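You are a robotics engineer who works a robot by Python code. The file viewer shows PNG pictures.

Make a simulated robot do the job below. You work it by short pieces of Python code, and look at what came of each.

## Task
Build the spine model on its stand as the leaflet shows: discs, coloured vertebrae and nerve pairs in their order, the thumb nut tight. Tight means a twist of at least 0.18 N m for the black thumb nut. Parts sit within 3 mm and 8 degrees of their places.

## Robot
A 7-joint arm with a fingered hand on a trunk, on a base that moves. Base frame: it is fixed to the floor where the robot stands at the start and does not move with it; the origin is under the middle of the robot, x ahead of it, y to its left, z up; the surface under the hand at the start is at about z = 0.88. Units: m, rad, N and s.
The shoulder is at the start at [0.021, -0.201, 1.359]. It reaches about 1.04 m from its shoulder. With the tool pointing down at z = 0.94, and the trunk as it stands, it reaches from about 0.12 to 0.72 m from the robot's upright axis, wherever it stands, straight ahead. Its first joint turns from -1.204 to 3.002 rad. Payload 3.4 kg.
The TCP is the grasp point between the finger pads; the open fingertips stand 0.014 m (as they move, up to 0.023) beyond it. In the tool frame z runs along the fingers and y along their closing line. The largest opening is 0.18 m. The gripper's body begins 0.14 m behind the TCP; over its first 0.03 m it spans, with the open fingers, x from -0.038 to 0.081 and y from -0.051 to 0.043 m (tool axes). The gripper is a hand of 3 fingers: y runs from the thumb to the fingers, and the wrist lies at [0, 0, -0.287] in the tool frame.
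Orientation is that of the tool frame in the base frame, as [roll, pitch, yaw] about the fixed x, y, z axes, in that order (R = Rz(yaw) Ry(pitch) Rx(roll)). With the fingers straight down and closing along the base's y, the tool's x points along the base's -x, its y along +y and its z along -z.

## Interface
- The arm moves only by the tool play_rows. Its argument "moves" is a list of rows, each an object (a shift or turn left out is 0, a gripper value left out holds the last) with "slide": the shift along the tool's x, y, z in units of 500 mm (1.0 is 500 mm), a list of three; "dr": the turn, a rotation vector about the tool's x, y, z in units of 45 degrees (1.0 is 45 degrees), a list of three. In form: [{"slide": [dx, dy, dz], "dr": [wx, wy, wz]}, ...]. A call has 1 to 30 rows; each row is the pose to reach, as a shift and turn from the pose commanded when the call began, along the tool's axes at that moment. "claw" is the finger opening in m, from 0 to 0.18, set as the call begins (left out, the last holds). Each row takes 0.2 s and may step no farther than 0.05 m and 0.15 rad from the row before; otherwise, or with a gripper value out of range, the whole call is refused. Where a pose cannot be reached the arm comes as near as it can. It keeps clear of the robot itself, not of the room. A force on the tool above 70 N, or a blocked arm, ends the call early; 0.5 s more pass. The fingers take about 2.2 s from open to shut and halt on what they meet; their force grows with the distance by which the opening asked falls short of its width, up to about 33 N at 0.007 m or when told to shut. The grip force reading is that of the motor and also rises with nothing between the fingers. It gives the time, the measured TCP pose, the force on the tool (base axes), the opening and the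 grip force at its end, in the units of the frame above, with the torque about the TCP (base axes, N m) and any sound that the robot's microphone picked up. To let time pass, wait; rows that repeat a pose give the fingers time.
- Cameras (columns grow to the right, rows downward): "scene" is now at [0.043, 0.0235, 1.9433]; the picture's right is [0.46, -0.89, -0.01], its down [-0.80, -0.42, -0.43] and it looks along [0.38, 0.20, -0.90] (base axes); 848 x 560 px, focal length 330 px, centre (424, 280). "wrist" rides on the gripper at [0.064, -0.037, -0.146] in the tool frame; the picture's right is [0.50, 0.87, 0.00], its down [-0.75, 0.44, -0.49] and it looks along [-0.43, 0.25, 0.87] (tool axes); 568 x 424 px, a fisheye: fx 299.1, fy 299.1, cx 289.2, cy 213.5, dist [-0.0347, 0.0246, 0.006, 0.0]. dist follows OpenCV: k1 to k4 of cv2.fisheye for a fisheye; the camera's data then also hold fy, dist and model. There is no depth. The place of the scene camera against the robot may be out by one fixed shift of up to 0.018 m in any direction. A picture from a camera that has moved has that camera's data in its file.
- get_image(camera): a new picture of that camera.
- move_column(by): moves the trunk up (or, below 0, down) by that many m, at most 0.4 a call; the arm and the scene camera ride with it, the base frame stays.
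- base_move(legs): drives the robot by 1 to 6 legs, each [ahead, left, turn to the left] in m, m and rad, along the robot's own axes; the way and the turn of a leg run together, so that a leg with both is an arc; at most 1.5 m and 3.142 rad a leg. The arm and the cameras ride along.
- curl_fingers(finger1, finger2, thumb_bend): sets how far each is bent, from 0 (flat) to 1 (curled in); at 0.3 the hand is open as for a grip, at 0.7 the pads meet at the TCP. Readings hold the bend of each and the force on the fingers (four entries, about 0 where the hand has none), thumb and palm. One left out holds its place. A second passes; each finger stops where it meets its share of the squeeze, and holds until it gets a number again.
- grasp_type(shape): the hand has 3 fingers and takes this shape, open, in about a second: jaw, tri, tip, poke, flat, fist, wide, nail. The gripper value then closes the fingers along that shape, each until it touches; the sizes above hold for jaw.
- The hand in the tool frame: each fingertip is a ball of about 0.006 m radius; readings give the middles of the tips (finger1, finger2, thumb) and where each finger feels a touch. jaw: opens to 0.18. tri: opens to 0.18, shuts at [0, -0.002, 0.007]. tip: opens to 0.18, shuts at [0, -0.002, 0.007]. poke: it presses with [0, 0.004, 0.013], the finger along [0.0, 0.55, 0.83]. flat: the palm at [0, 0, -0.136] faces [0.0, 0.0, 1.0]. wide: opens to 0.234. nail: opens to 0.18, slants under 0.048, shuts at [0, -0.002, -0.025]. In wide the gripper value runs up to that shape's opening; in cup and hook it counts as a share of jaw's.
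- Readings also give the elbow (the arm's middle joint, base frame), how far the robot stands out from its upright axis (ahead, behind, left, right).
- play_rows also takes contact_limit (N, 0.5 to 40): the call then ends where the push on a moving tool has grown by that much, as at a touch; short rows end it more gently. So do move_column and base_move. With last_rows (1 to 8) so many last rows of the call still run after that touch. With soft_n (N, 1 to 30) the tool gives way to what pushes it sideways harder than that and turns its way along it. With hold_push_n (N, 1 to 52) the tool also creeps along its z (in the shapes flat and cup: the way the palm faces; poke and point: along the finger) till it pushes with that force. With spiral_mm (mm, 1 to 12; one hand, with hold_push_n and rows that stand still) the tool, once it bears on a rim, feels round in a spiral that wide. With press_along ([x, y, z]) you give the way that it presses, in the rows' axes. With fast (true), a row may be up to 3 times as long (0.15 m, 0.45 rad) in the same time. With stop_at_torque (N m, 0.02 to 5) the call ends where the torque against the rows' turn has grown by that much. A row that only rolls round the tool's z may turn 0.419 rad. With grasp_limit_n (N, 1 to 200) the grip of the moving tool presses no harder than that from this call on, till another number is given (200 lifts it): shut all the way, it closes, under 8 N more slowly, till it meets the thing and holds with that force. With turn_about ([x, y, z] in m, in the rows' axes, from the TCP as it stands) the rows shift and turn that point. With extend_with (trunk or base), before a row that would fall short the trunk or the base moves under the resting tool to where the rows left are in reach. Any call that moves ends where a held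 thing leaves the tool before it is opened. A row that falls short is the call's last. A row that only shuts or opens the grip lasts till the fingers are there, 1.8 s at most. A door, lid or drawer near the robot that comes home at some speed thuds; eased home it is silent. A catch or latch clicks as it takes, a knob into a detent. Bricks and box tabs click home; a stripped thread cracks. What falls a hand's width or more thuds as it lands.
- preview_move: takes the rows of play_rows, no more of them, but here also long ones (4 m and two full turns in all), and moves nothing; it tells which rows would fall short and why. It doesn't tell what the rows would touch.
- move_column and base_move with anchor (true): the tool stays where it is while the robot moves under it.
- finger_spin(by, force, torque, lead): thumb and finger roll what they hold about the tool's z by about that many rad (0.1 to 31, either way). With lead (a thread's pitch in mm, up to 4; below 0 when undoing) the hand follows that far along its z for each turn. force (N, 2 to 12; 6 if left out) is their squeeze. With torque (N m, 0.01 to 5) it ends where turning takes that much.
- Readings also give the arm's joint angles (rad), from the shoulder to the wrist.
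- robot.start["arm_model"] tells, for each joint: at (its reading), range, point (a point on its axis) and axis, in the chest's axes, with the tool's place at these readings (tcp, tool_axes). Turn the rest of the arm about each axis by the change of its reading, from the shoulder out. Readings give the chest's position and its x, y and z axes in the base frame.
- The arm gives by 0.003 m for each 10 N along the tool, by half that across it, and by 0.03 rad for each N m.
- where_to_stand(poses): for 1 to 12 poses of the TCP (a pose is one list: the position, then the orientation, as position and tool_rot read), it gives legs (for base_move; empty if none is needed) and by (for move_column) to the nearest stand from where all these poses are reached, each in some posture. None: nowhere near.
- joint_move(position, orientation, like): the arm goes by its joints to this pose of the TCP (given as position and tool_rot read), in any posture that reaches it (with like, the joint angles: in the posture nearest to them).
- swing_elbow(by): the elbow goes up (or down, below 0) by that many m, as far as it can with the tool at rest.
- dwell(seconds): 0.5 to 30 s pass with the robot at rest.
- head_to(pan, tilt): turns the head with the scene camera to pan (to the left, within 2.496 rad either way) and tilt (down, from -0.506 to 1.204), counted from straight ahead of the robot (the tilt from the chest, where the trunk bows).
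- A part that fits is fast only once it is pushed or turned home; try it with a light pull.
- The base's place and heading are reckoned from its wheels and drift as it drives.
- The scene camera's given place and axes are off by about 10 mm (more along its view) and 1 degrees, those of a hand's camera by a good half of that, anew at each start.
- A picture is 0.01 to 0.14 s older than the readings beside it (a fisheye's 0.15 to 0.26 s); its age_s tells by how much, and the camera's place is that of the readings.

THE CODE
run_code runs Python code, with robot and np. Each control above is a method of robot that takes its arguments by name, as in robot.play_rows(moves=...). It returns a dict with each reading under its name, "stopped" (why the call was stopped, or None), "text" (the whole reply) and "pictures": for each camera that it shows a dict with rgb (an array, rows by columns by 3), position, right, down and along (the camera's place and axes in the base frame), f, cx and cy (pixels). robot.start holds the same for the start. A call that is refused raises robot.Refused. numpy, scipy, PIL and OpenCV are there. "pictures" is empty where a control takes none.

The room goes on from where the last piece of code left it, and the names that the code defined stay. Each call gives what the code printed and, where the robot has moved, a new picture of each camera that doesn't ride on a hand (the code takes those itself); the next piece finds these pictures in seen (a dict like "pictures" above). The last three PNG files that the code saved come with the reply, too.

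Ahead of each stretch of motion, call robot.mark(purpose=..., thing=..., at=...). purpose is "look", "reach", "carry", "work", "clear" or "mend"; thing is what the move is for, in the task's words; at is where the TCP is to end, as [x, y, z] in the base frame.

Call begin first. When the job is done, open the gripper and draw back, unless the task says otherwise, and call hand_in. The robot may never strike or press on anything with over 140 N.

Request:
begin()

```text
The code runs in /workdir/runs/start0.
time_s: 0.0
position: [0.4502, -0.414, 1.1912]
tool_rot: [-3.14, 0.0, 3.14]
ft_force: [0.2, 1.1, -0.4]
wrist_torque: [-0.01, -0.03, -0.03]
finger_gap: 0.1801
finger_force: 0.0
shape: jaw
bend: [0.3, 0.3, 0.3]
finger forces: [0.1, 0.0, 0.0, 0.0, 0.0, 0.1]
fingertips: [[0.0834, 0.0482, 0.0068], [-0.0827, 0.0483, 0.0073], [0.0005, -0.0959, 0.0073]]
joint angles: [-0.328, 2.112, 0.22, 1.719, -1.086, 1.358, 1.819]
elbow: [0.1159, -0.5279, 1.5396]
trunk travel left (down, up): [-0.465, 0.077]
robot x, y, heading: [0.0005, 0.0023, -0.004]
stands out: [0.543, 0.256, 0.239, 0.615]
chest position: [0.0038, -0.007, 1.3593]
chest axes: [[1.0, 0.0, -0.0051], [0.0, 1.0, 0.0057], [0.0051, -0.0057, 1.0]]
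head pan, tilt: [0.48, 1.133]
at 0 s; pictures: scene
```

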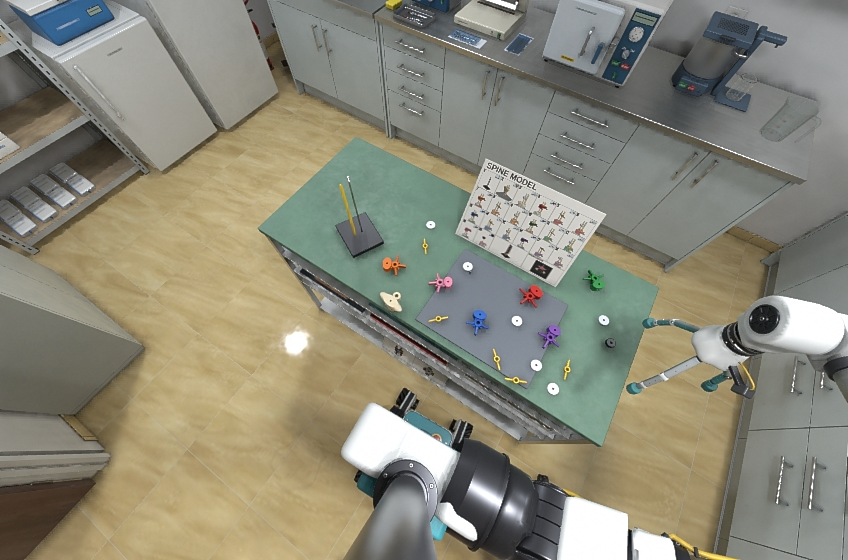

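```python
import numpy as np, cv2
from PIL import Image
print(robot.start.keys())
for k,v in robot.start.items():
    if k not in('pictures','text'): print(k,v)
s=robot.get_image(camera='scene')
print(s.keys())
p=s['pictures']['scene']
print({k:v for k,v in p.items() if k!='rgb'})
Image.fromarray(p['rgb']).save('s0.png')
im=Image.fromarray(p['rgb'])
im.crop((440,145,620,300)).resize((1260,1085),Image.LANCZOS).save('leaf.png')
im.crop((320,160,660,420)).resize((1360,1040),Image.LANCZOS).save('tab.png')
w=robot.get_image(camera='wrist')['pictures']['wrist']
print({k:v for k,v in w.items() if k!='rgb'})
Image.fromarray(w['rgb']).save('w0.png')
```

```text
dict_keys(['stopped', 'text', 'time_s', 'position', 'tool_rot', 'ft_force', 'wrist_torque', 'finger_gap', 'finger_force', 'shape', 'bend', 'finger forces', 'fingertips', 'joint angles', 'elbow', 'trunk travel left (down, up)', 'robot x, y, heading', 'stands out', 'chest position', 'chest axes', 'head pan, tilt', 'pictures', 'arm_model'])
stopped None
time_s 0.0
position [0.4502, -0.414, 1.1912]
tool_rot [-3.14, 0.0, 3.14]
ft_force [0.2, 1.1, -0.4]
wrist_torque [-0.01, -0.03, -0.03]
finger_gap 0.1801
finger_force 0.0
shape jaw
bend [0.3, 0.3, 0.3]
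finger forces [0.1, 0.0, 0.0, 0.0, 0.0, 0.1]
fingertips [[0.0834, 0.0482, 0.0068], [-0.0827, 0.0483, 0.0073], [0.0005, -0.0959, 0.0073]]
joint angles [-0.328, 2.112, 0.22, 1.719, -1.086, 1.358, 1.819]
elbow [0.1159, -0.5279, 1.5396]
trunk travel left (down, up) [-0.465, 0.077]
robot x, y, heading [0.0005, 0.0023, -0.004]
stands out [0.543, 0.256, 0.239, 0.615]
chest position [0.0038, -0.007, 1.3593]
chest axes [[1.0, 0.0, -0.0051], [0.0, 1.0, 0.0057], [0.0051, -0.0057, 1.0]]
head pan, tilt [0.48, 1.133]
arm_model {'at': [-0.32882, 2.11132, 0.22026, 1.7188, -1.08559, 1.35787, 1.81863], 'range': [[-1.15192, 2.96706], [-0.40143, 2.56563], [-2.56563, 2.56563], [0.03491, 2.51327], [-2.86234, 2.86234], [-2.00713, 2.00713], [-3.00197, 3.00197]], 'point': [[0.0174, -0.1183, 0.0013], [0.0174, -0.1932, 0.0017], [0.0364, -0.2919, 0.0585], [0.1126, -0.5185, 0.1867], [0.2303, -0.5182, 0.1781], [0.4434, -0.3968, 0.1272], [0.4438, -0.3973, 0.0722]], 'axis': [[0.0, -1.0, 0.0057], [-0.947, 0.0019, 0.3211], [0.1652, -0.8546, 0.4923], [0.0618, 0.5071, 0.8597], [0.9492, 0.2364, -0.2077], [-0.2441, 0.9697, -0.0119], [0.0064, -0.0107, -0.9999]], 'slides': [False, False, False, False, False, False, False], 'tcp': [0.4453, -0.3998, -0.16], 'tool_axes': [[-1.0, 0.0012, -0.0064], [0.0013, 0.9999, -0.0107], [0.0064, -0.0107, -0.9999]]}
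dict_keys(['stopped', 'text', 'taken', 'pictures'])
{'position': array([0.043 , 0.0235, 1.9433]), 'right': array([ 0.4618, -0.887 , -0.006 ]), 'down': array([-0.8038, -0.4156, -0.4257]), 'along': array([ 0.3751,  0.2013, -0.9049]), 'f': 329.8, 'cx': 424.0, 'cy': 280.0, 'age_s': 0.048}
{'position': array([ 0.386 , -0.4521,  1.3377]), 'right': array([-0.4986,  0.8668,  0.0022]), 'down': array([0.7546, 0.4327, 0.4933]), 'along': array([ 0.4267,  0.2476, -0.8698]), 'f': 299.1, 'cx': 289.2, 'cy': 213.5, 'fy': 299.1, 'dist': array([-0.0347,  0.0246,  0.006 ,  0.    ]), 'model': 'fisheye', 'age_s': 0.178}
at 0 s; pictures: leaf.png, tab.png, w0.png
```

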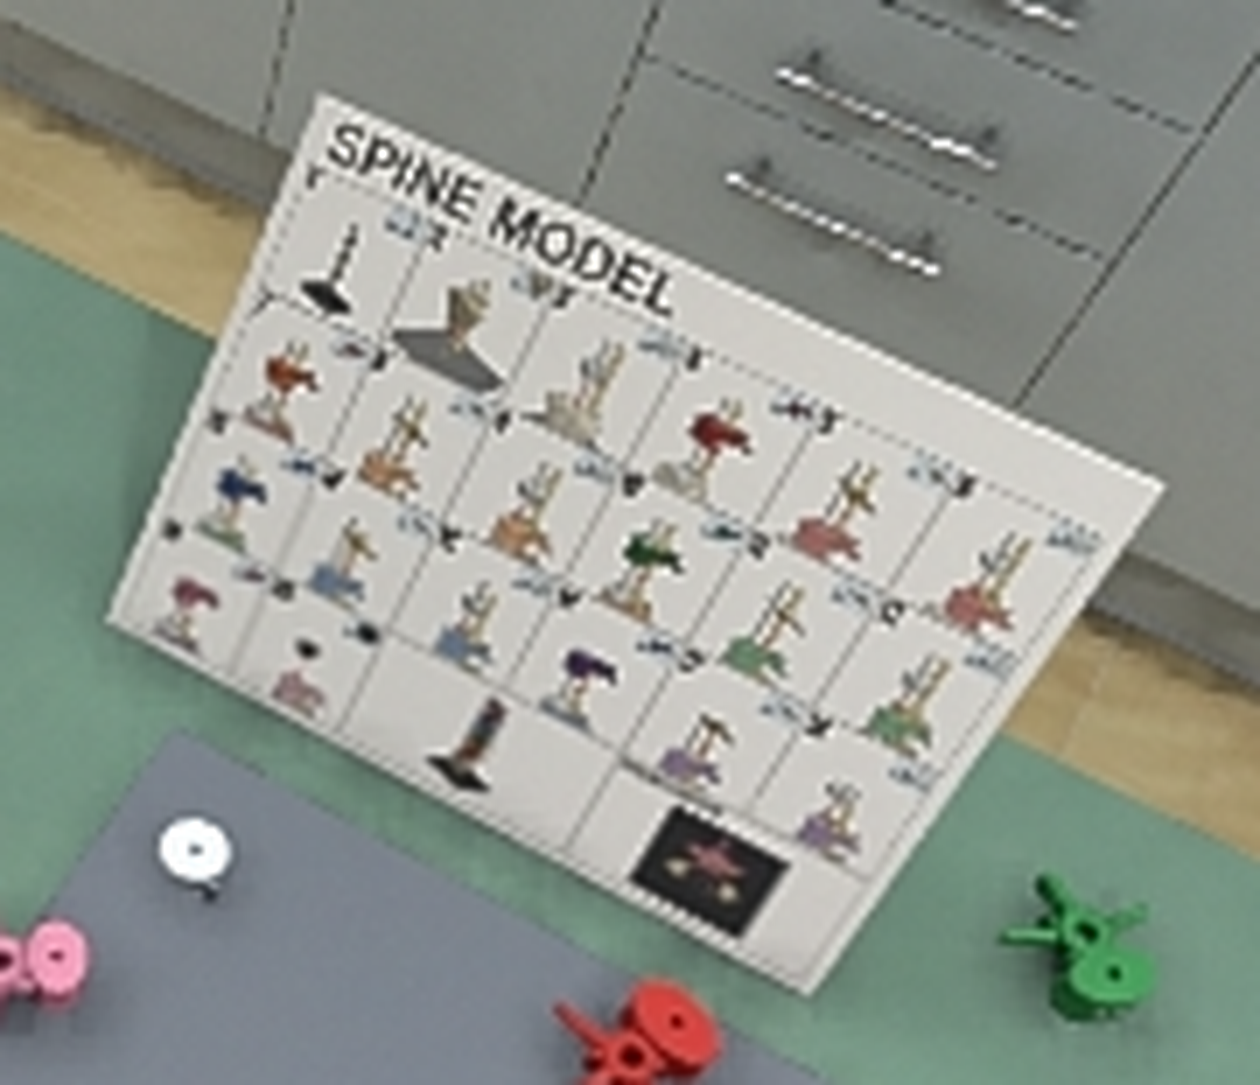

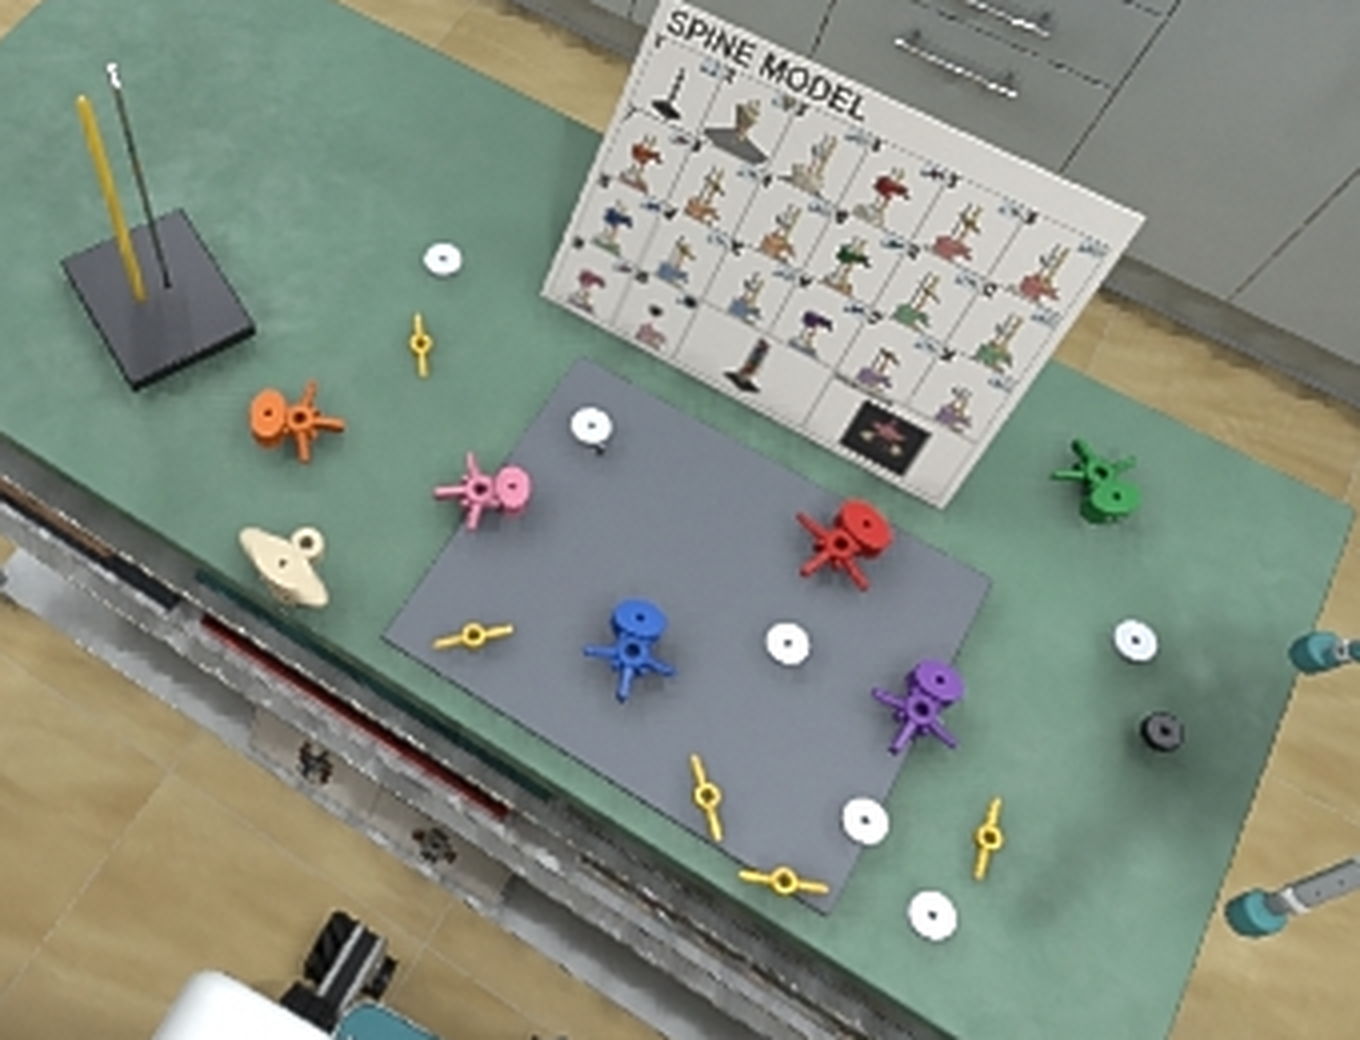

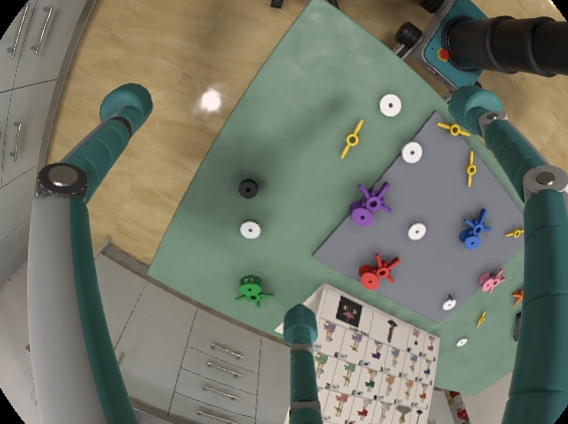

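```python
from scipy.spatial.transform import Rotation as Rot
def snap(cam,n=1):
    ims=[];
    for i in range(n):
        p=robot.get_image(camera=cam)['pictures'][cam]; ims.append(p['rgb'].astype(float))
    p=dict(p); p['rgb']=np.clip(np.mean(ims,0)+.5,0,255).astype(np.uint8); return p
def camR(p):
    R=np.array([p['right'],p['down'],p['along']],float).T
    U,_,Vt=np.linalg.svd(R); return U@Vt
def ray(p,uv):
    uv=np.atleast_2d(np.array(uv,float))
    if p.get('model')=='fisheye':
        K=np.array([[p['f'],0,p['cx']],[0,p['fy'],p['cy']],[0,0,1]])
        n=cv2.fisheye.undistortPoints(uv.reshape(-1,1,2),K,np.array(p['dist'],float)).reshape(-1,2)
    else:
        n=(uv-[p['cx'],p['cy']])/p['f']
    d=np.c_[n,np.ones(len(n))]@camR(p).T
    return d/np.linalg.norm(d,axis=1,keepdims=True)
def onz(p,uv,z):
    d=ray(p,uv); o=np.array(p['position']); t=(z-o[2])/d[:,2]
    return (o+d*t[:,None]).squeeze()
def proj(p,X):
    X=np.atleast_2d(X); c=(X-np.array(p['position']))@camR(p)
    if p.get('model')=='fisheye':
        r=np.hypot(c[:,0],c[:,1]); th=np.arctan2(r,c[:,2]); k=p['dist']
        td=th*(1+k[0]*th**2+k[1]*th**4+k[2]*th**6+k[3]*th**8)
        s=td/np.maximum(r,1e-12)
        return np.c_[p['cx']+p['f']*c[:,0]*s,p['cy']+p['fy']*c[:,1]*s].squeeze()
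    return np.c_[p['cx']+p['f']*c[:,0]/c[:,2],p['cy']+p['f']*c[:,1]/c[:,2]].squeeze()
def ortho(p,x0,x1,y0,y1,z,res=0.001):
    # picture up = +x, right = -y
    xs=np.arange(x1,x0,-res); ys=np.arange(y1,y0,-res)
    X,Y=np.meshgrid(xs,ys,indexing='ij')
    uv=proj(p,np.c_[X.ravel(),Y.ravel(),np.full(X.size,z)]).reshape(X.shape+(2,)).astype(np.float32)
    return cv2.remap(p['rgb'],uv[...,0],uv[...,1],cv2.INTER_CUBIC)
S0=snap('scene',12); W0=snap('wrist',12)
o=ortho(S0,0.1,0.8,-0.5,0.8,0.88,0.0008)
Image.fromarray(o).save('o.png')
# leaflet rectify
src=np.float32([[440+318/7,145+92/7],[440+1168/7,145+485/7],[440+810/7,145+997/7],[440+105/7,145+622/7]])-0.5
H=cv2.getPerspectiveTransform(src,np.float32([[0,0],[1400,0],[1400,1000],[0,1000]]))
Image.fromarray(cv2.warpPerspective(S0['rgb'],H,(1400,1000),flags=cv2.INTER_LANCZOS4)).save('leaf.png')
Image.fromarray(W0['rgb']).resize((1420,1060),Image.LANCZOS).save('w0.png')
def c2s(u,v): return (320+u/4-.5,160+v/4-.5)
pts=dict(rodbase=(167,287),cordbase=(141,299),sac=(283,563),org=(268,413),pink=(512,486),blue=(640,617),red=(866,524),purp=(940,680),green=(1117,496),nut=(1164,731),d1=(443,258),d2=(591,425),d3=(788,643),d4=(865,820),d5=(932,915),d6=(1136,640),n1=(421,343),n2=(473,635),n3=(707,796),n4=(785,880),n5=(989,838))
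for k,v in pts.items(): print(k,onz(S0,c2s(*v),0.885).round(3))
for uv in [(260,229),(357,138),(659,286),(601,445)]: print(onz(S0,uv,0.88).round(3))
```

```text
rodbase [0.554 0.567 0.885]
cordbase [0.531 0.581 0.885]
sac [0.36  0.327 0.885]
org [0.481 0.412 0.885]
pink [0.516 0.183 0.885]
blue [0.456 0.034 0.885]
red [ 0.625 -0.107  0.885]
purp [ 0.519 -0.208  0.885]
green [ 0.752 -0.293  0.885]
nut [ 0.562 -0.382  0.885]
d1 [0.704 0.348 0.885]
d2 [0.604 0.146 0.885]
d3 [ 0.492 -0.085  0.885]
d4 [ 0.382 -0.191  0.885]
d5 [ 0.337 -0.26   0.885]
d6 [ 0.628 -0.342  0.885]
n1 [0.61  0.323 0.885]
n2 [0.377 0.152 0.885]
n3 [ 0.342 -0.073  0.885]
n4 [ 0.31  -0.151  0.885]
n5 [ 0.414 -0.282  0.885]
[0.386 0.922 0.88 ]
[0.969 0.851 0.88 ]
[ 0.843 -0.485  0.88 ]
[ 0.252 -0.434  0.88 ]
at 0 s; pictures: o.png, leaf.png, w0.png
```

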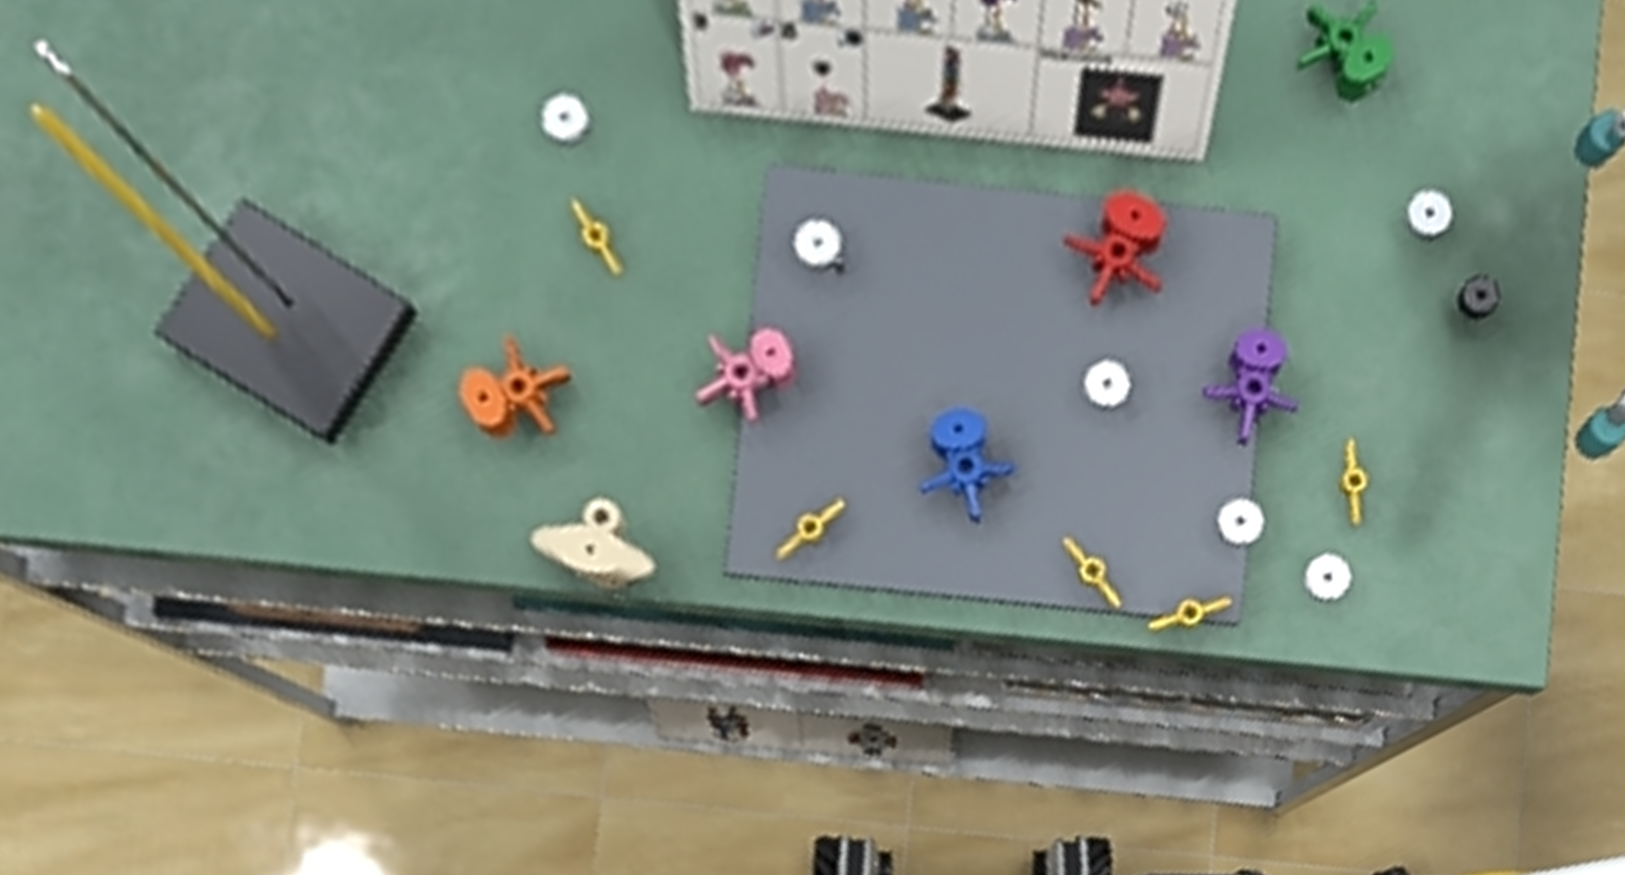

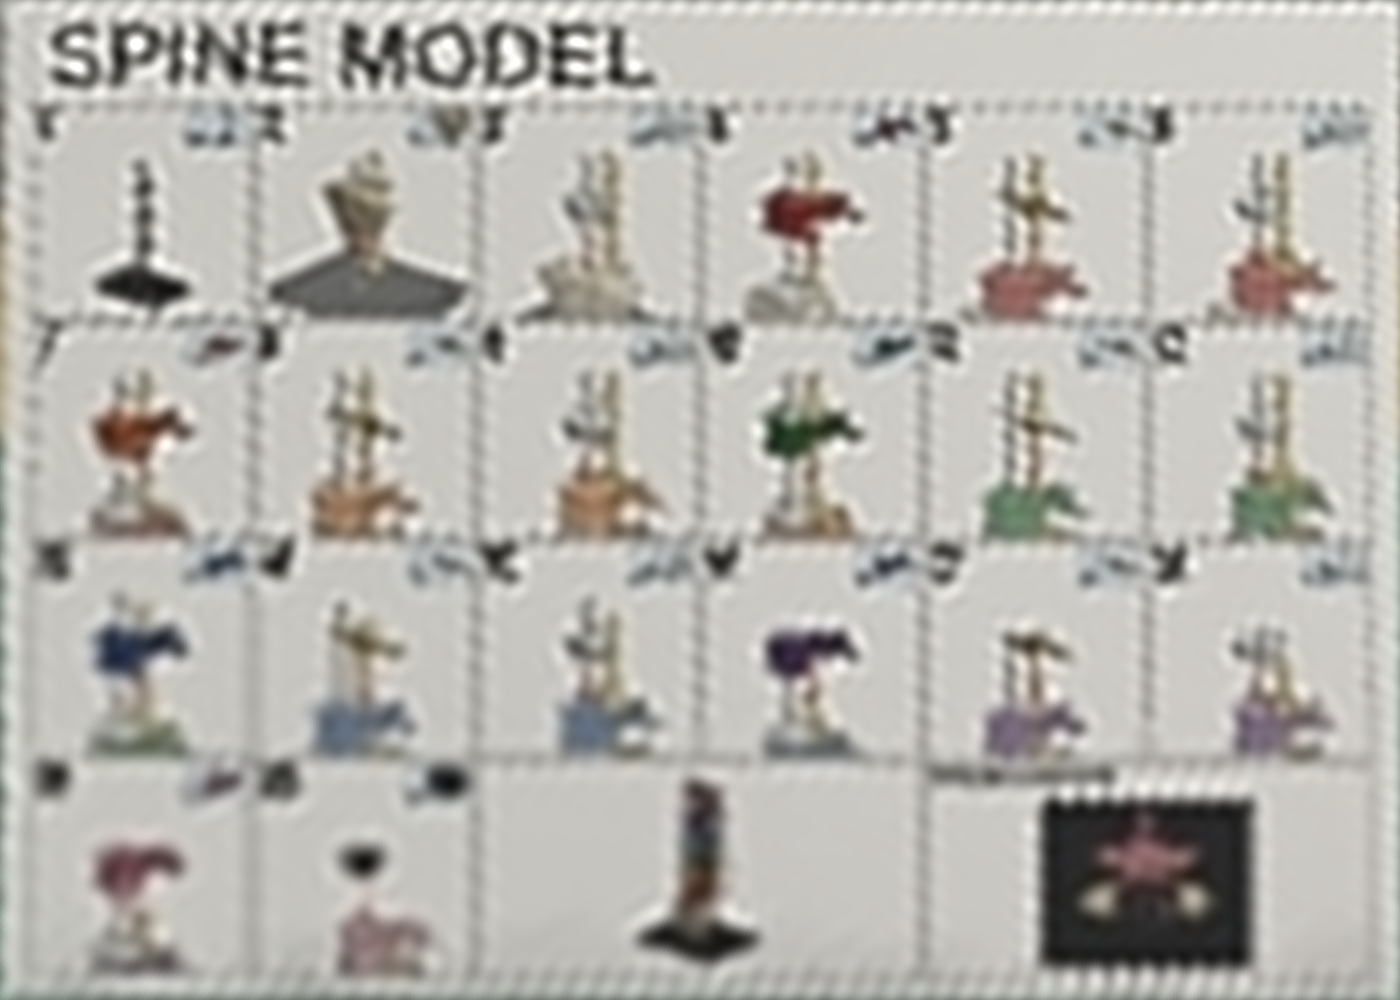

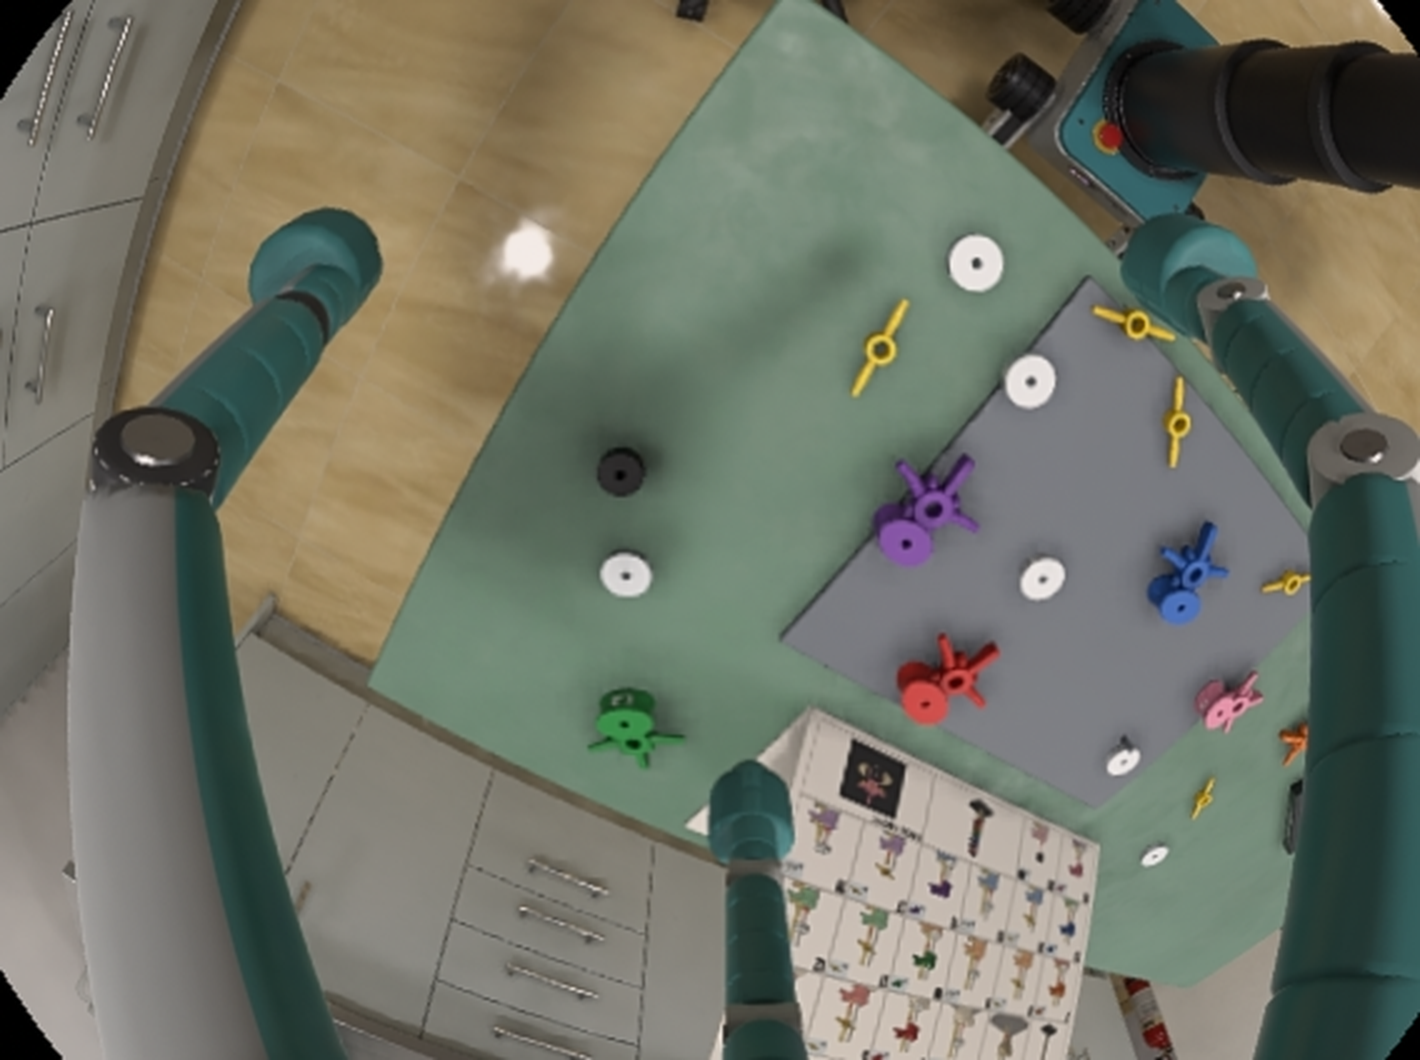

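```python
def height(p,uv,xy):
    d=ray(p,uv)[0]; o=np.array(p['position']); t=np.dot(np.array(xy)-o[:2],d[:2])/np.dot(d[:2],d[:2]); X=o+t*d; return X
rb=onz(S0,c2s(167,287),0.892); cb=onz(S0,c2s(141,299),0.892)
print(rb,cb,height(S0,c2s(112,66),rb[:2]),height(S0,c2s(83,99),cb[:2]))
def tri(obs):
    A=np.zeros((3,3));b=np.zeros(3)
    for p,uv in obs:
        d=ray(p,uv)[0];M=np.eye(3)-np.outer(d,d);A+=M;b+=M@np.array(p['position'])
    X=np.linalg.solve(A,b)
    return X,[np.round(proj(p,X)-np.array(uv),1) for p,uv in obs]
def w2(u,v): return (u/2.5-.5,v/2.5-.5)
for k,uv in dict(d5=(976,263),d4=(1031,381),d3=(1043,579),d6=(626,575),nut=(620,474),purp=(906,544),red=(925,704),blue=(1181,608),green=(624,724),n5=(881,349),n4=(1137,324),n3=(1179,424),d2=(1123,761),d1=(1155,855)).items():
    print(k,*tri([(S0,c2s(*pts[k])),(W0,w2(*uv))]))
im=Image.fromarray(S0['rgb'])
im.crop((325,165,445,320)).resize((960,1240),Image.LANCZOS).save('a.png')
im.crop((430,245,570,355)).resize((1400,1100),Image.LANCZOS).save('b.png')
Image.fromarray(W0['rgb']).crop((330,100,530,330)).resize((1200,1380),Image.LANCZOS).save('c.png')
```

```text
[0.55069305 0.56307934 0.892     ] [0.52800582 0.57773539 0.892     ] [0.55850195 0.55551279 1.18282143] [0.53490229 0.57154541 1.16240133]
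d5 [ 0.35398752 -0.27011317  0.84059091] [array([-0.2, -1.5]), array([ 0.2, -2.6])]
d4 [ 0.39716382 -0.19366133  0.86012423] [array([ 0.1, -2.3]), array([ 0.8, -3.9])]
d3 [ 0.5099884  -0.08493868  0.87317268] [array([ 1.1, -3.4]), array([ 2.2, -5.8])]
d6 [ 0.67140882 -0.36083227  0.848341  ] [array([ 3.5, -4.9]), array([ 5.7, -9. ])]
nut [ 0.60617176 -0.40363472  0.83485903] [array([ 2.2, -4.8]), array([ 4.2, -8.8])]
purp [ 0.53673171 -0.20828846  0.8801865 ] [array([ 1.3, -3.9]), array([ 2.8, -7.2])]
red [ 0.63983415 -0.10757903  0.8942014 ] [array([ 2.5, -4.4]), array([ 4.1, -7.5])]
blue [0.46120824 0.03567037 0.89907495] [array([ 0.8, -2.9]), array([ 1.6, -4.5])]
green [ 0.7758734  -0.30347897  0.88820576] [array([ 5.1, -4.7]), array([ 7.4, -8.3])]
n5 [ 0.43912229 -0.29285872  0.83748621] [array([ 0.1, -2.8]), array([ 0.9, -4.9])]
n4 [ 0.31775226 -0.15229155  0.86846801] [array([-0.1, -1.3]), array([ 0.3, -2.1])]
n3 [ 0.35159964 -0.07196765  0.87409823] [array([ 0.1, -2. ]), array([ 0.7, -3.2])]
d2 [0.61853445 0.14665896 0.88691957] [array([ 1.6, -3.4]), array([ 2.4, -4.9])]
d1 [0.71870007 0.34805675 0.88694286] [array([ 1.6, -3.1]), array([ 2.1, -3.9])]
at 0 s; pictures: a.png, b.png, c.png
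```

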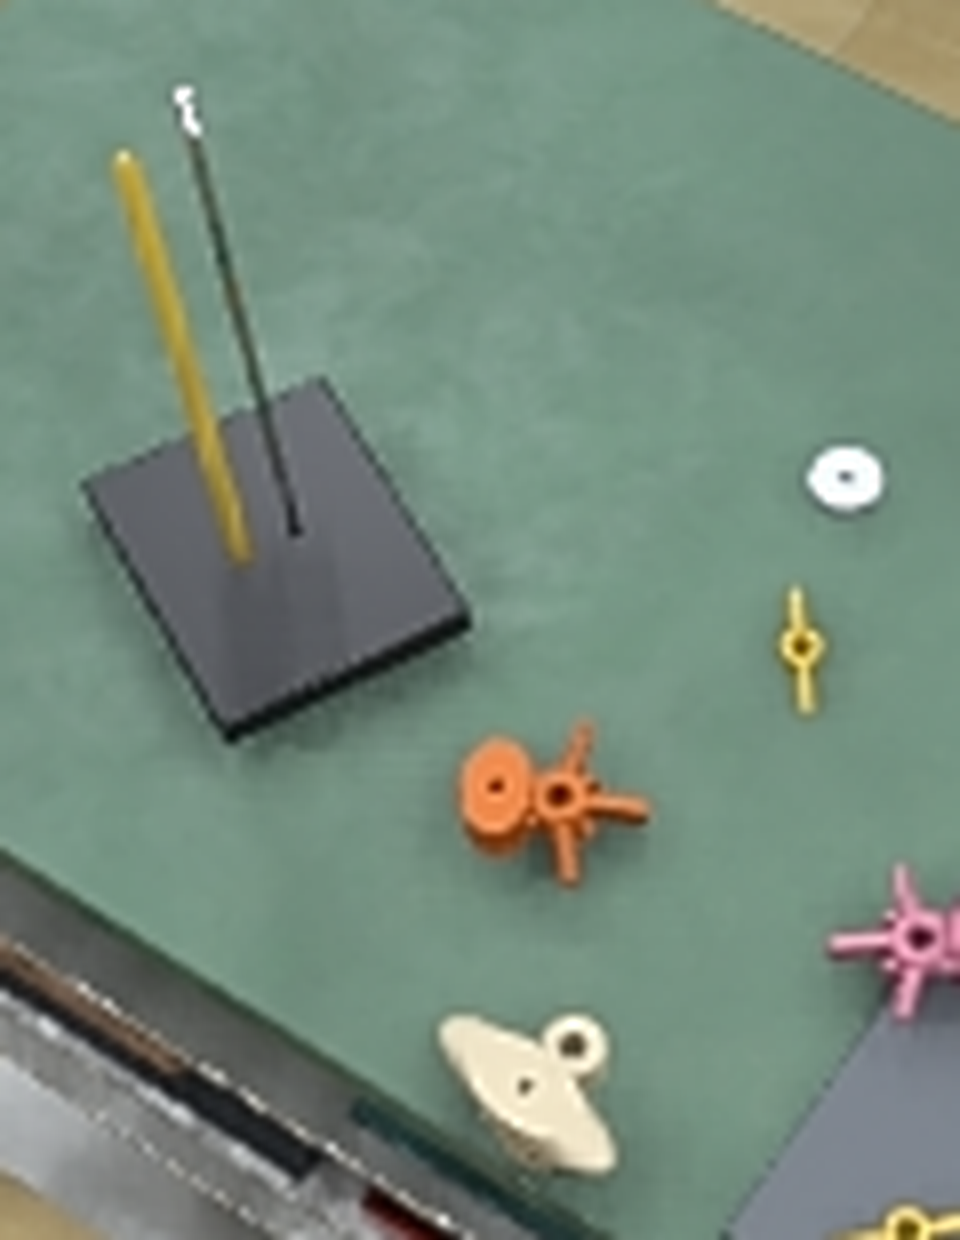

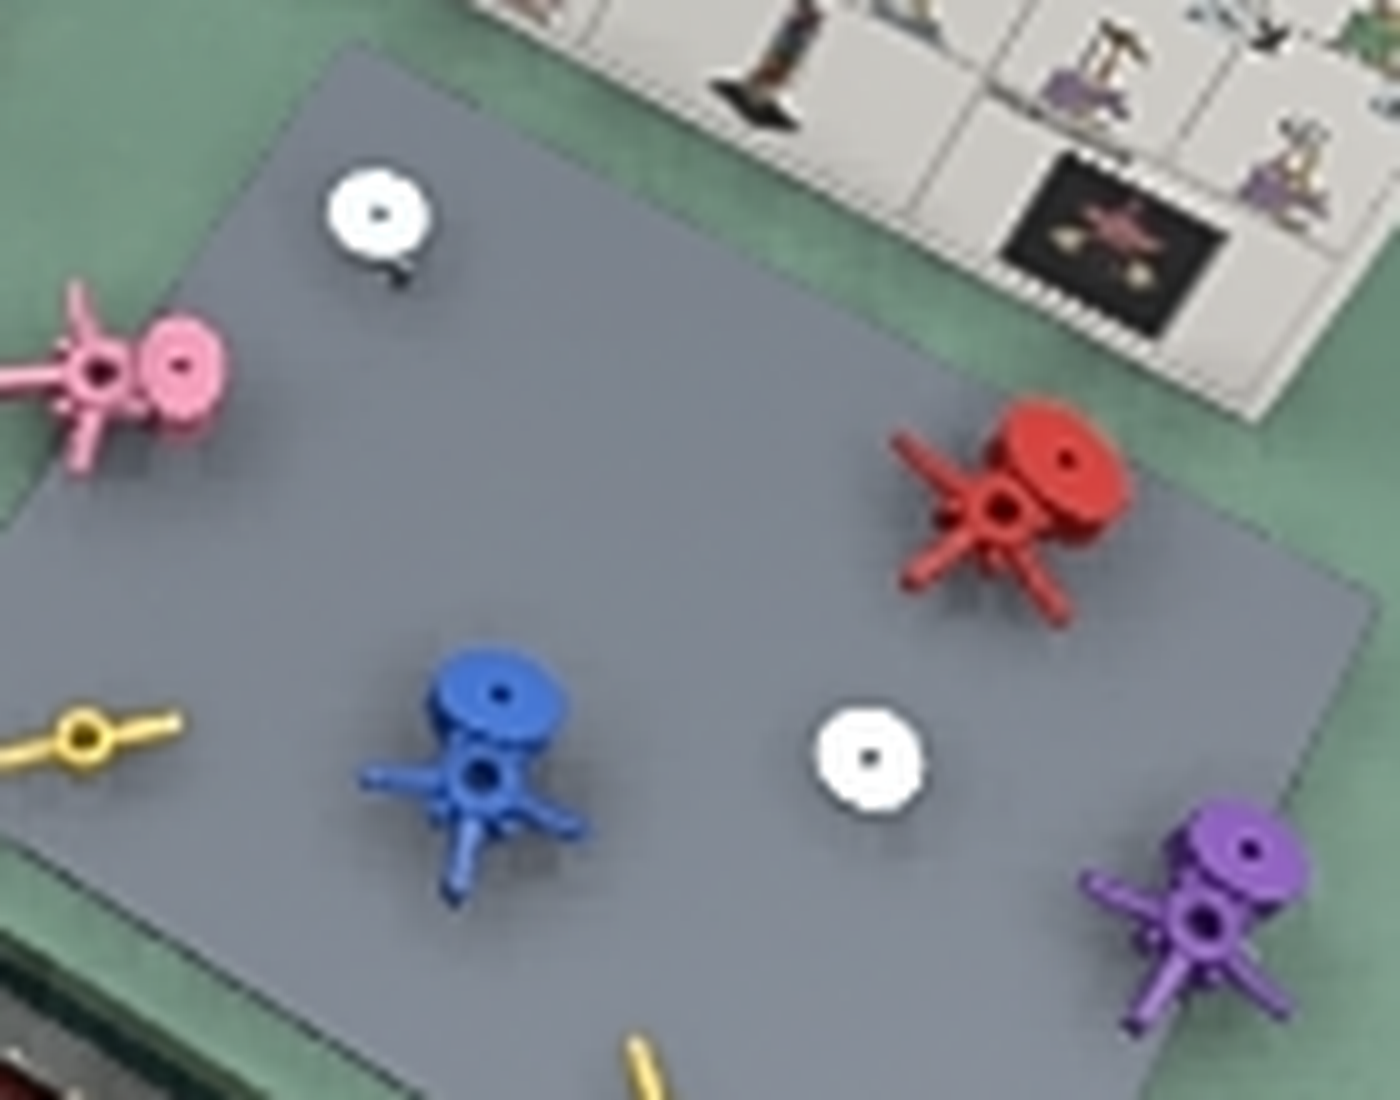

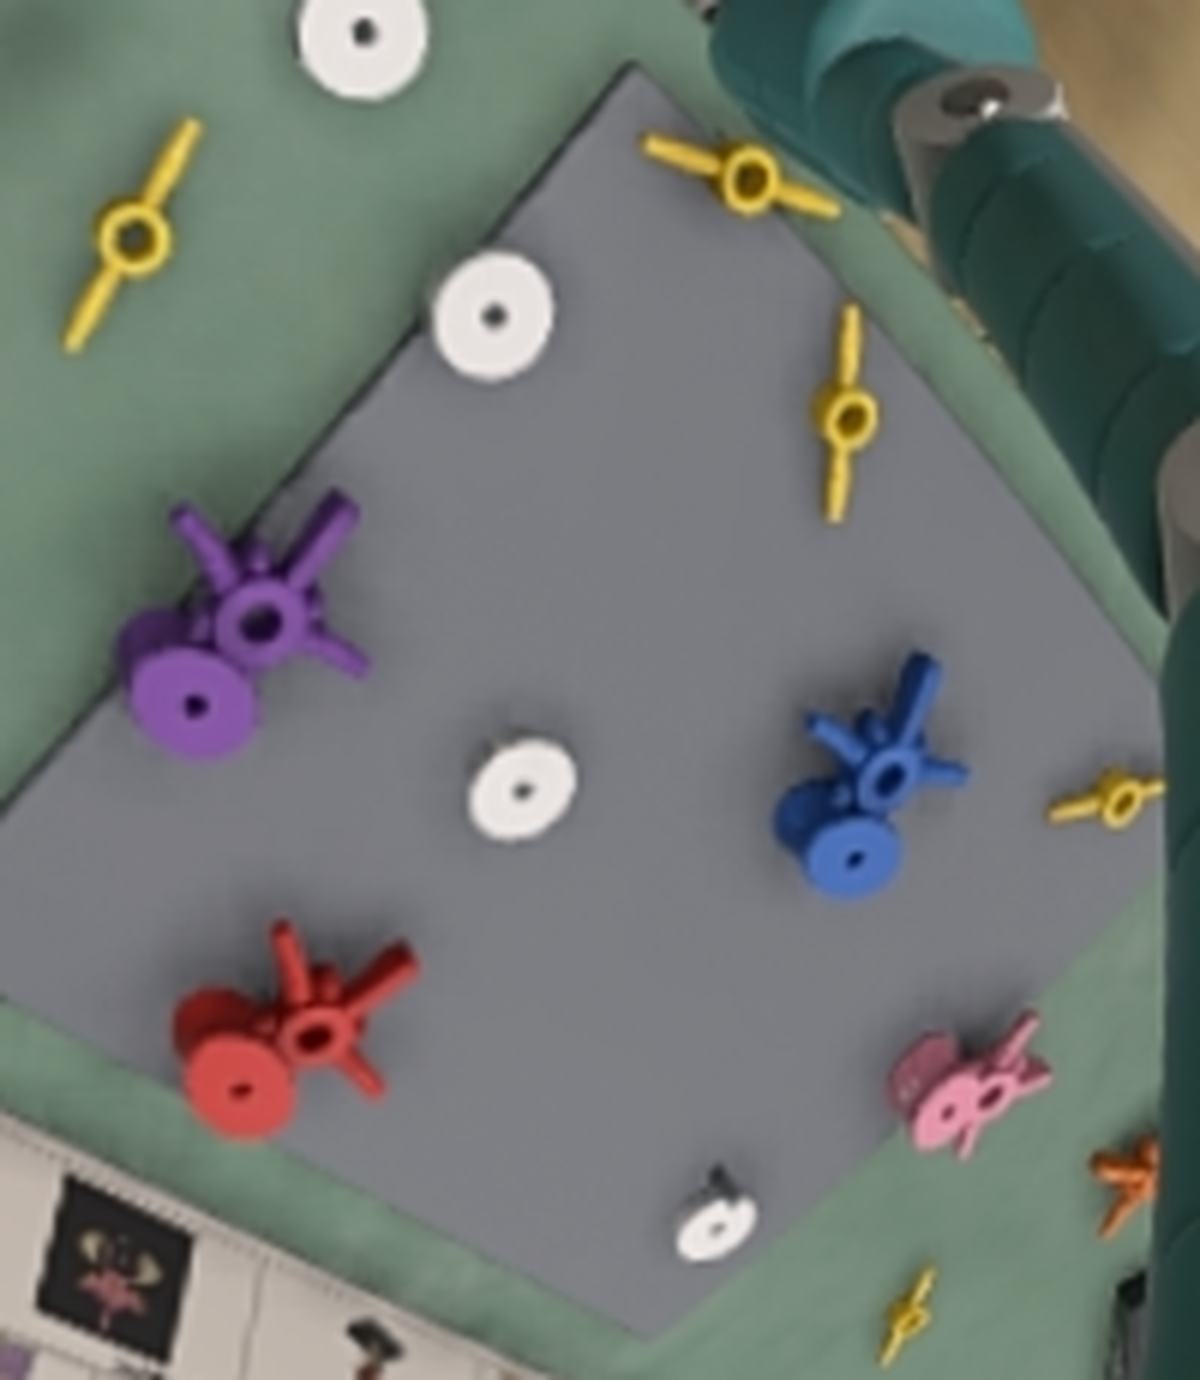

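```python
im=Image.fromarray(S0['rgb'])
im.crop((300,290,620,560)).resize((1280,1080),Image.LANCZOS).save('a.png')
for uv,z in [((407,393),0.1),((396,410),0.1),((418,400),0.1),((470,425),0.1),((455,421),0.1),((322,305),0.05),((521,440),0.05),((322,305),0.15),((521,440),0.15),((362,487),.2)]:
    print(uv,z,onz(S0,uv,z).round(3))
def l2s(u,v): return (440+u/7-.5,145+v/7-.5)
print('leaf bottom',onz(S0,l2s(810,997),0.88),onz(S0,l2s(105,622),0.88))
print(tri([(S0,l2s(810,997)),(W0,w2(812,708))]),tri([(S0,l2s(105,622)),(W0,w2(1099,846))]))
# leaflet pose by PnP (rectangle of unknown height)
from scipy.optimize import least_squares
A=onz(S0,l2s(105,622),0.88);B=onz(S0,l2s(810,997),0.88)
e=(A-B)/np.linalg.norm(A-B); n=np.array([e[1],-e[0],0])
def f(x):
    v=n*x[0]+np.array([0,0,x[1]])
    return np.r_[proj(S0,A+v)-l2s(318,92),proj(S0,B+v)-l2s(1168,485)]
r=least_squares(f,[0.1,0.2]); print(r.x,r.fun,n)
AM=robot.start['arm_model']
ax=np.array(AM['axis']);ax/=np.linalg.norm(ax,axis=1,keepdims=True);pt=np.array(AM['point']);q0=np.array(AM['at']);rng=np.array(AM['range'])
T0R=np.array(AM['tool_axes']).T; T0p=np.array(AM['tcp'])
def fk(q,full=False):
    R=np.eye(3);t=np.zeros(3);P=[];Ax=[]
    for i in range(7):
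        P.append(R@pt[i]+t);Ax.append(R@ax[i])
        Ri=Rot.from_rotvec(ax[i]*(q[i]-q0[i])).as_matrix()
        t=t+R@(pt[i]-Ri@pt[i]);R=R@Ri
    if full: return R@T0p+t,R@T0R,np.array(P),np.array(Ax)
    return R@T0p+t,R@T0R
print(proj(W0,np.array(robot.start['position'])+np.array(robot.start['fingertips'])@Rot.from_euler('xyz',robot.start['tool_rot']).as_matrix().T)*2.5)
def toolR(psi,tilt=0,lean=0):
    # psi: bearing of tool x (deg); hand leans by tilt (deg) toward the bearing lean
    a=np.radians(psi);x=np.array([np.cos(a),np.sin(a),0]);z=np.array([0,0,-1.]);R=np.c_[x,np.cross(z,x),z]
    l=np.radians(lean);k=np.array([-np.sin(l),np.cos(l),0])
    return Rot.from_rotvec(k*np.radians(tilt)).as_matrix()@R
def pose6(p,R): return [float(v) for v in p]+[float(v) for v in Rot.from_matrix(R).as_euler('xyz')]
P=[pose6([.555,.56,1.23],toolR(237)),pose6([.555,.56,.96],toolR(237)),pose6([.57,-.385,.89],toolR(200)),pose6([.635,-.345,.89],toolR(200)),pose6([.31,-.15,.89],toolR(200)),pose6([.71,.35,.89],toolR(237)),pose6([.63,-.107,.9],toolR(237))]
print(robot.where_to_stand(poses=P)['text'])
print(robot.where_to_stand(poses=P+[pose6([.745,-.29,.9],toolR(237))])['text'])
```

```text
(407, 393) 0.1 [0.176 0.207 0.1  ]
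(396, 410) 0.1 [0.076 0.217 0.1  ]
(418, 400) 0.1 [0.172 0.139 0.1  ]
(470, 425) 0.1 [ 0.188 -0.154  0.1  ]
(455, 421) 0.1 [ 0.17  -0.078  0.1  ]
(322, 305) 0.05 [0.39  0.923 0.05 ]
(521, 440) 0.05 [ 0.249 -0.421  0.05 ]
(322, 305) 0.15 [0.372 0.875 0.15 ]
(521, 440) 0.15 [ 0.238 -0.397  0.15 ]
(362, 487) 0.2 [-0.279  0.183  0.2  ]
leaf bottom [ 0.67194367 -0.16251805  0.88      ] [0.71160426 0.24755037 0.88      ]
(array([ 0.70418   , -0.16993784,  0.86486552]), [array([ 3.3, -4.7]), array([ 5.2, -8.1])]) (array([0.73016798, 0.24696622, 0.88257351]), [array([ 2.3, -4. ]), array([ 3. , -5.2])])
[0.15431277 0.25171149] [-0.45025651  0.04449481 -0.54661455 -0.60066977] [ 0.99535547 -0.0962678   0.        ]
[[1096.64916009  299.65515013]
 [ 726.81227762  772.55505386]
 [ 356.41126964  297.8028639 ]]
legs: [[0.075, 0.075, 0.0], [0.0, 0.0, 1.571]]
by: 0.0
legs: [[0.075, 0.0, 0.0], [0.0, 0.0, 1.571]]
by: 0.0
at 0 s; pictures: scene, a.png
```

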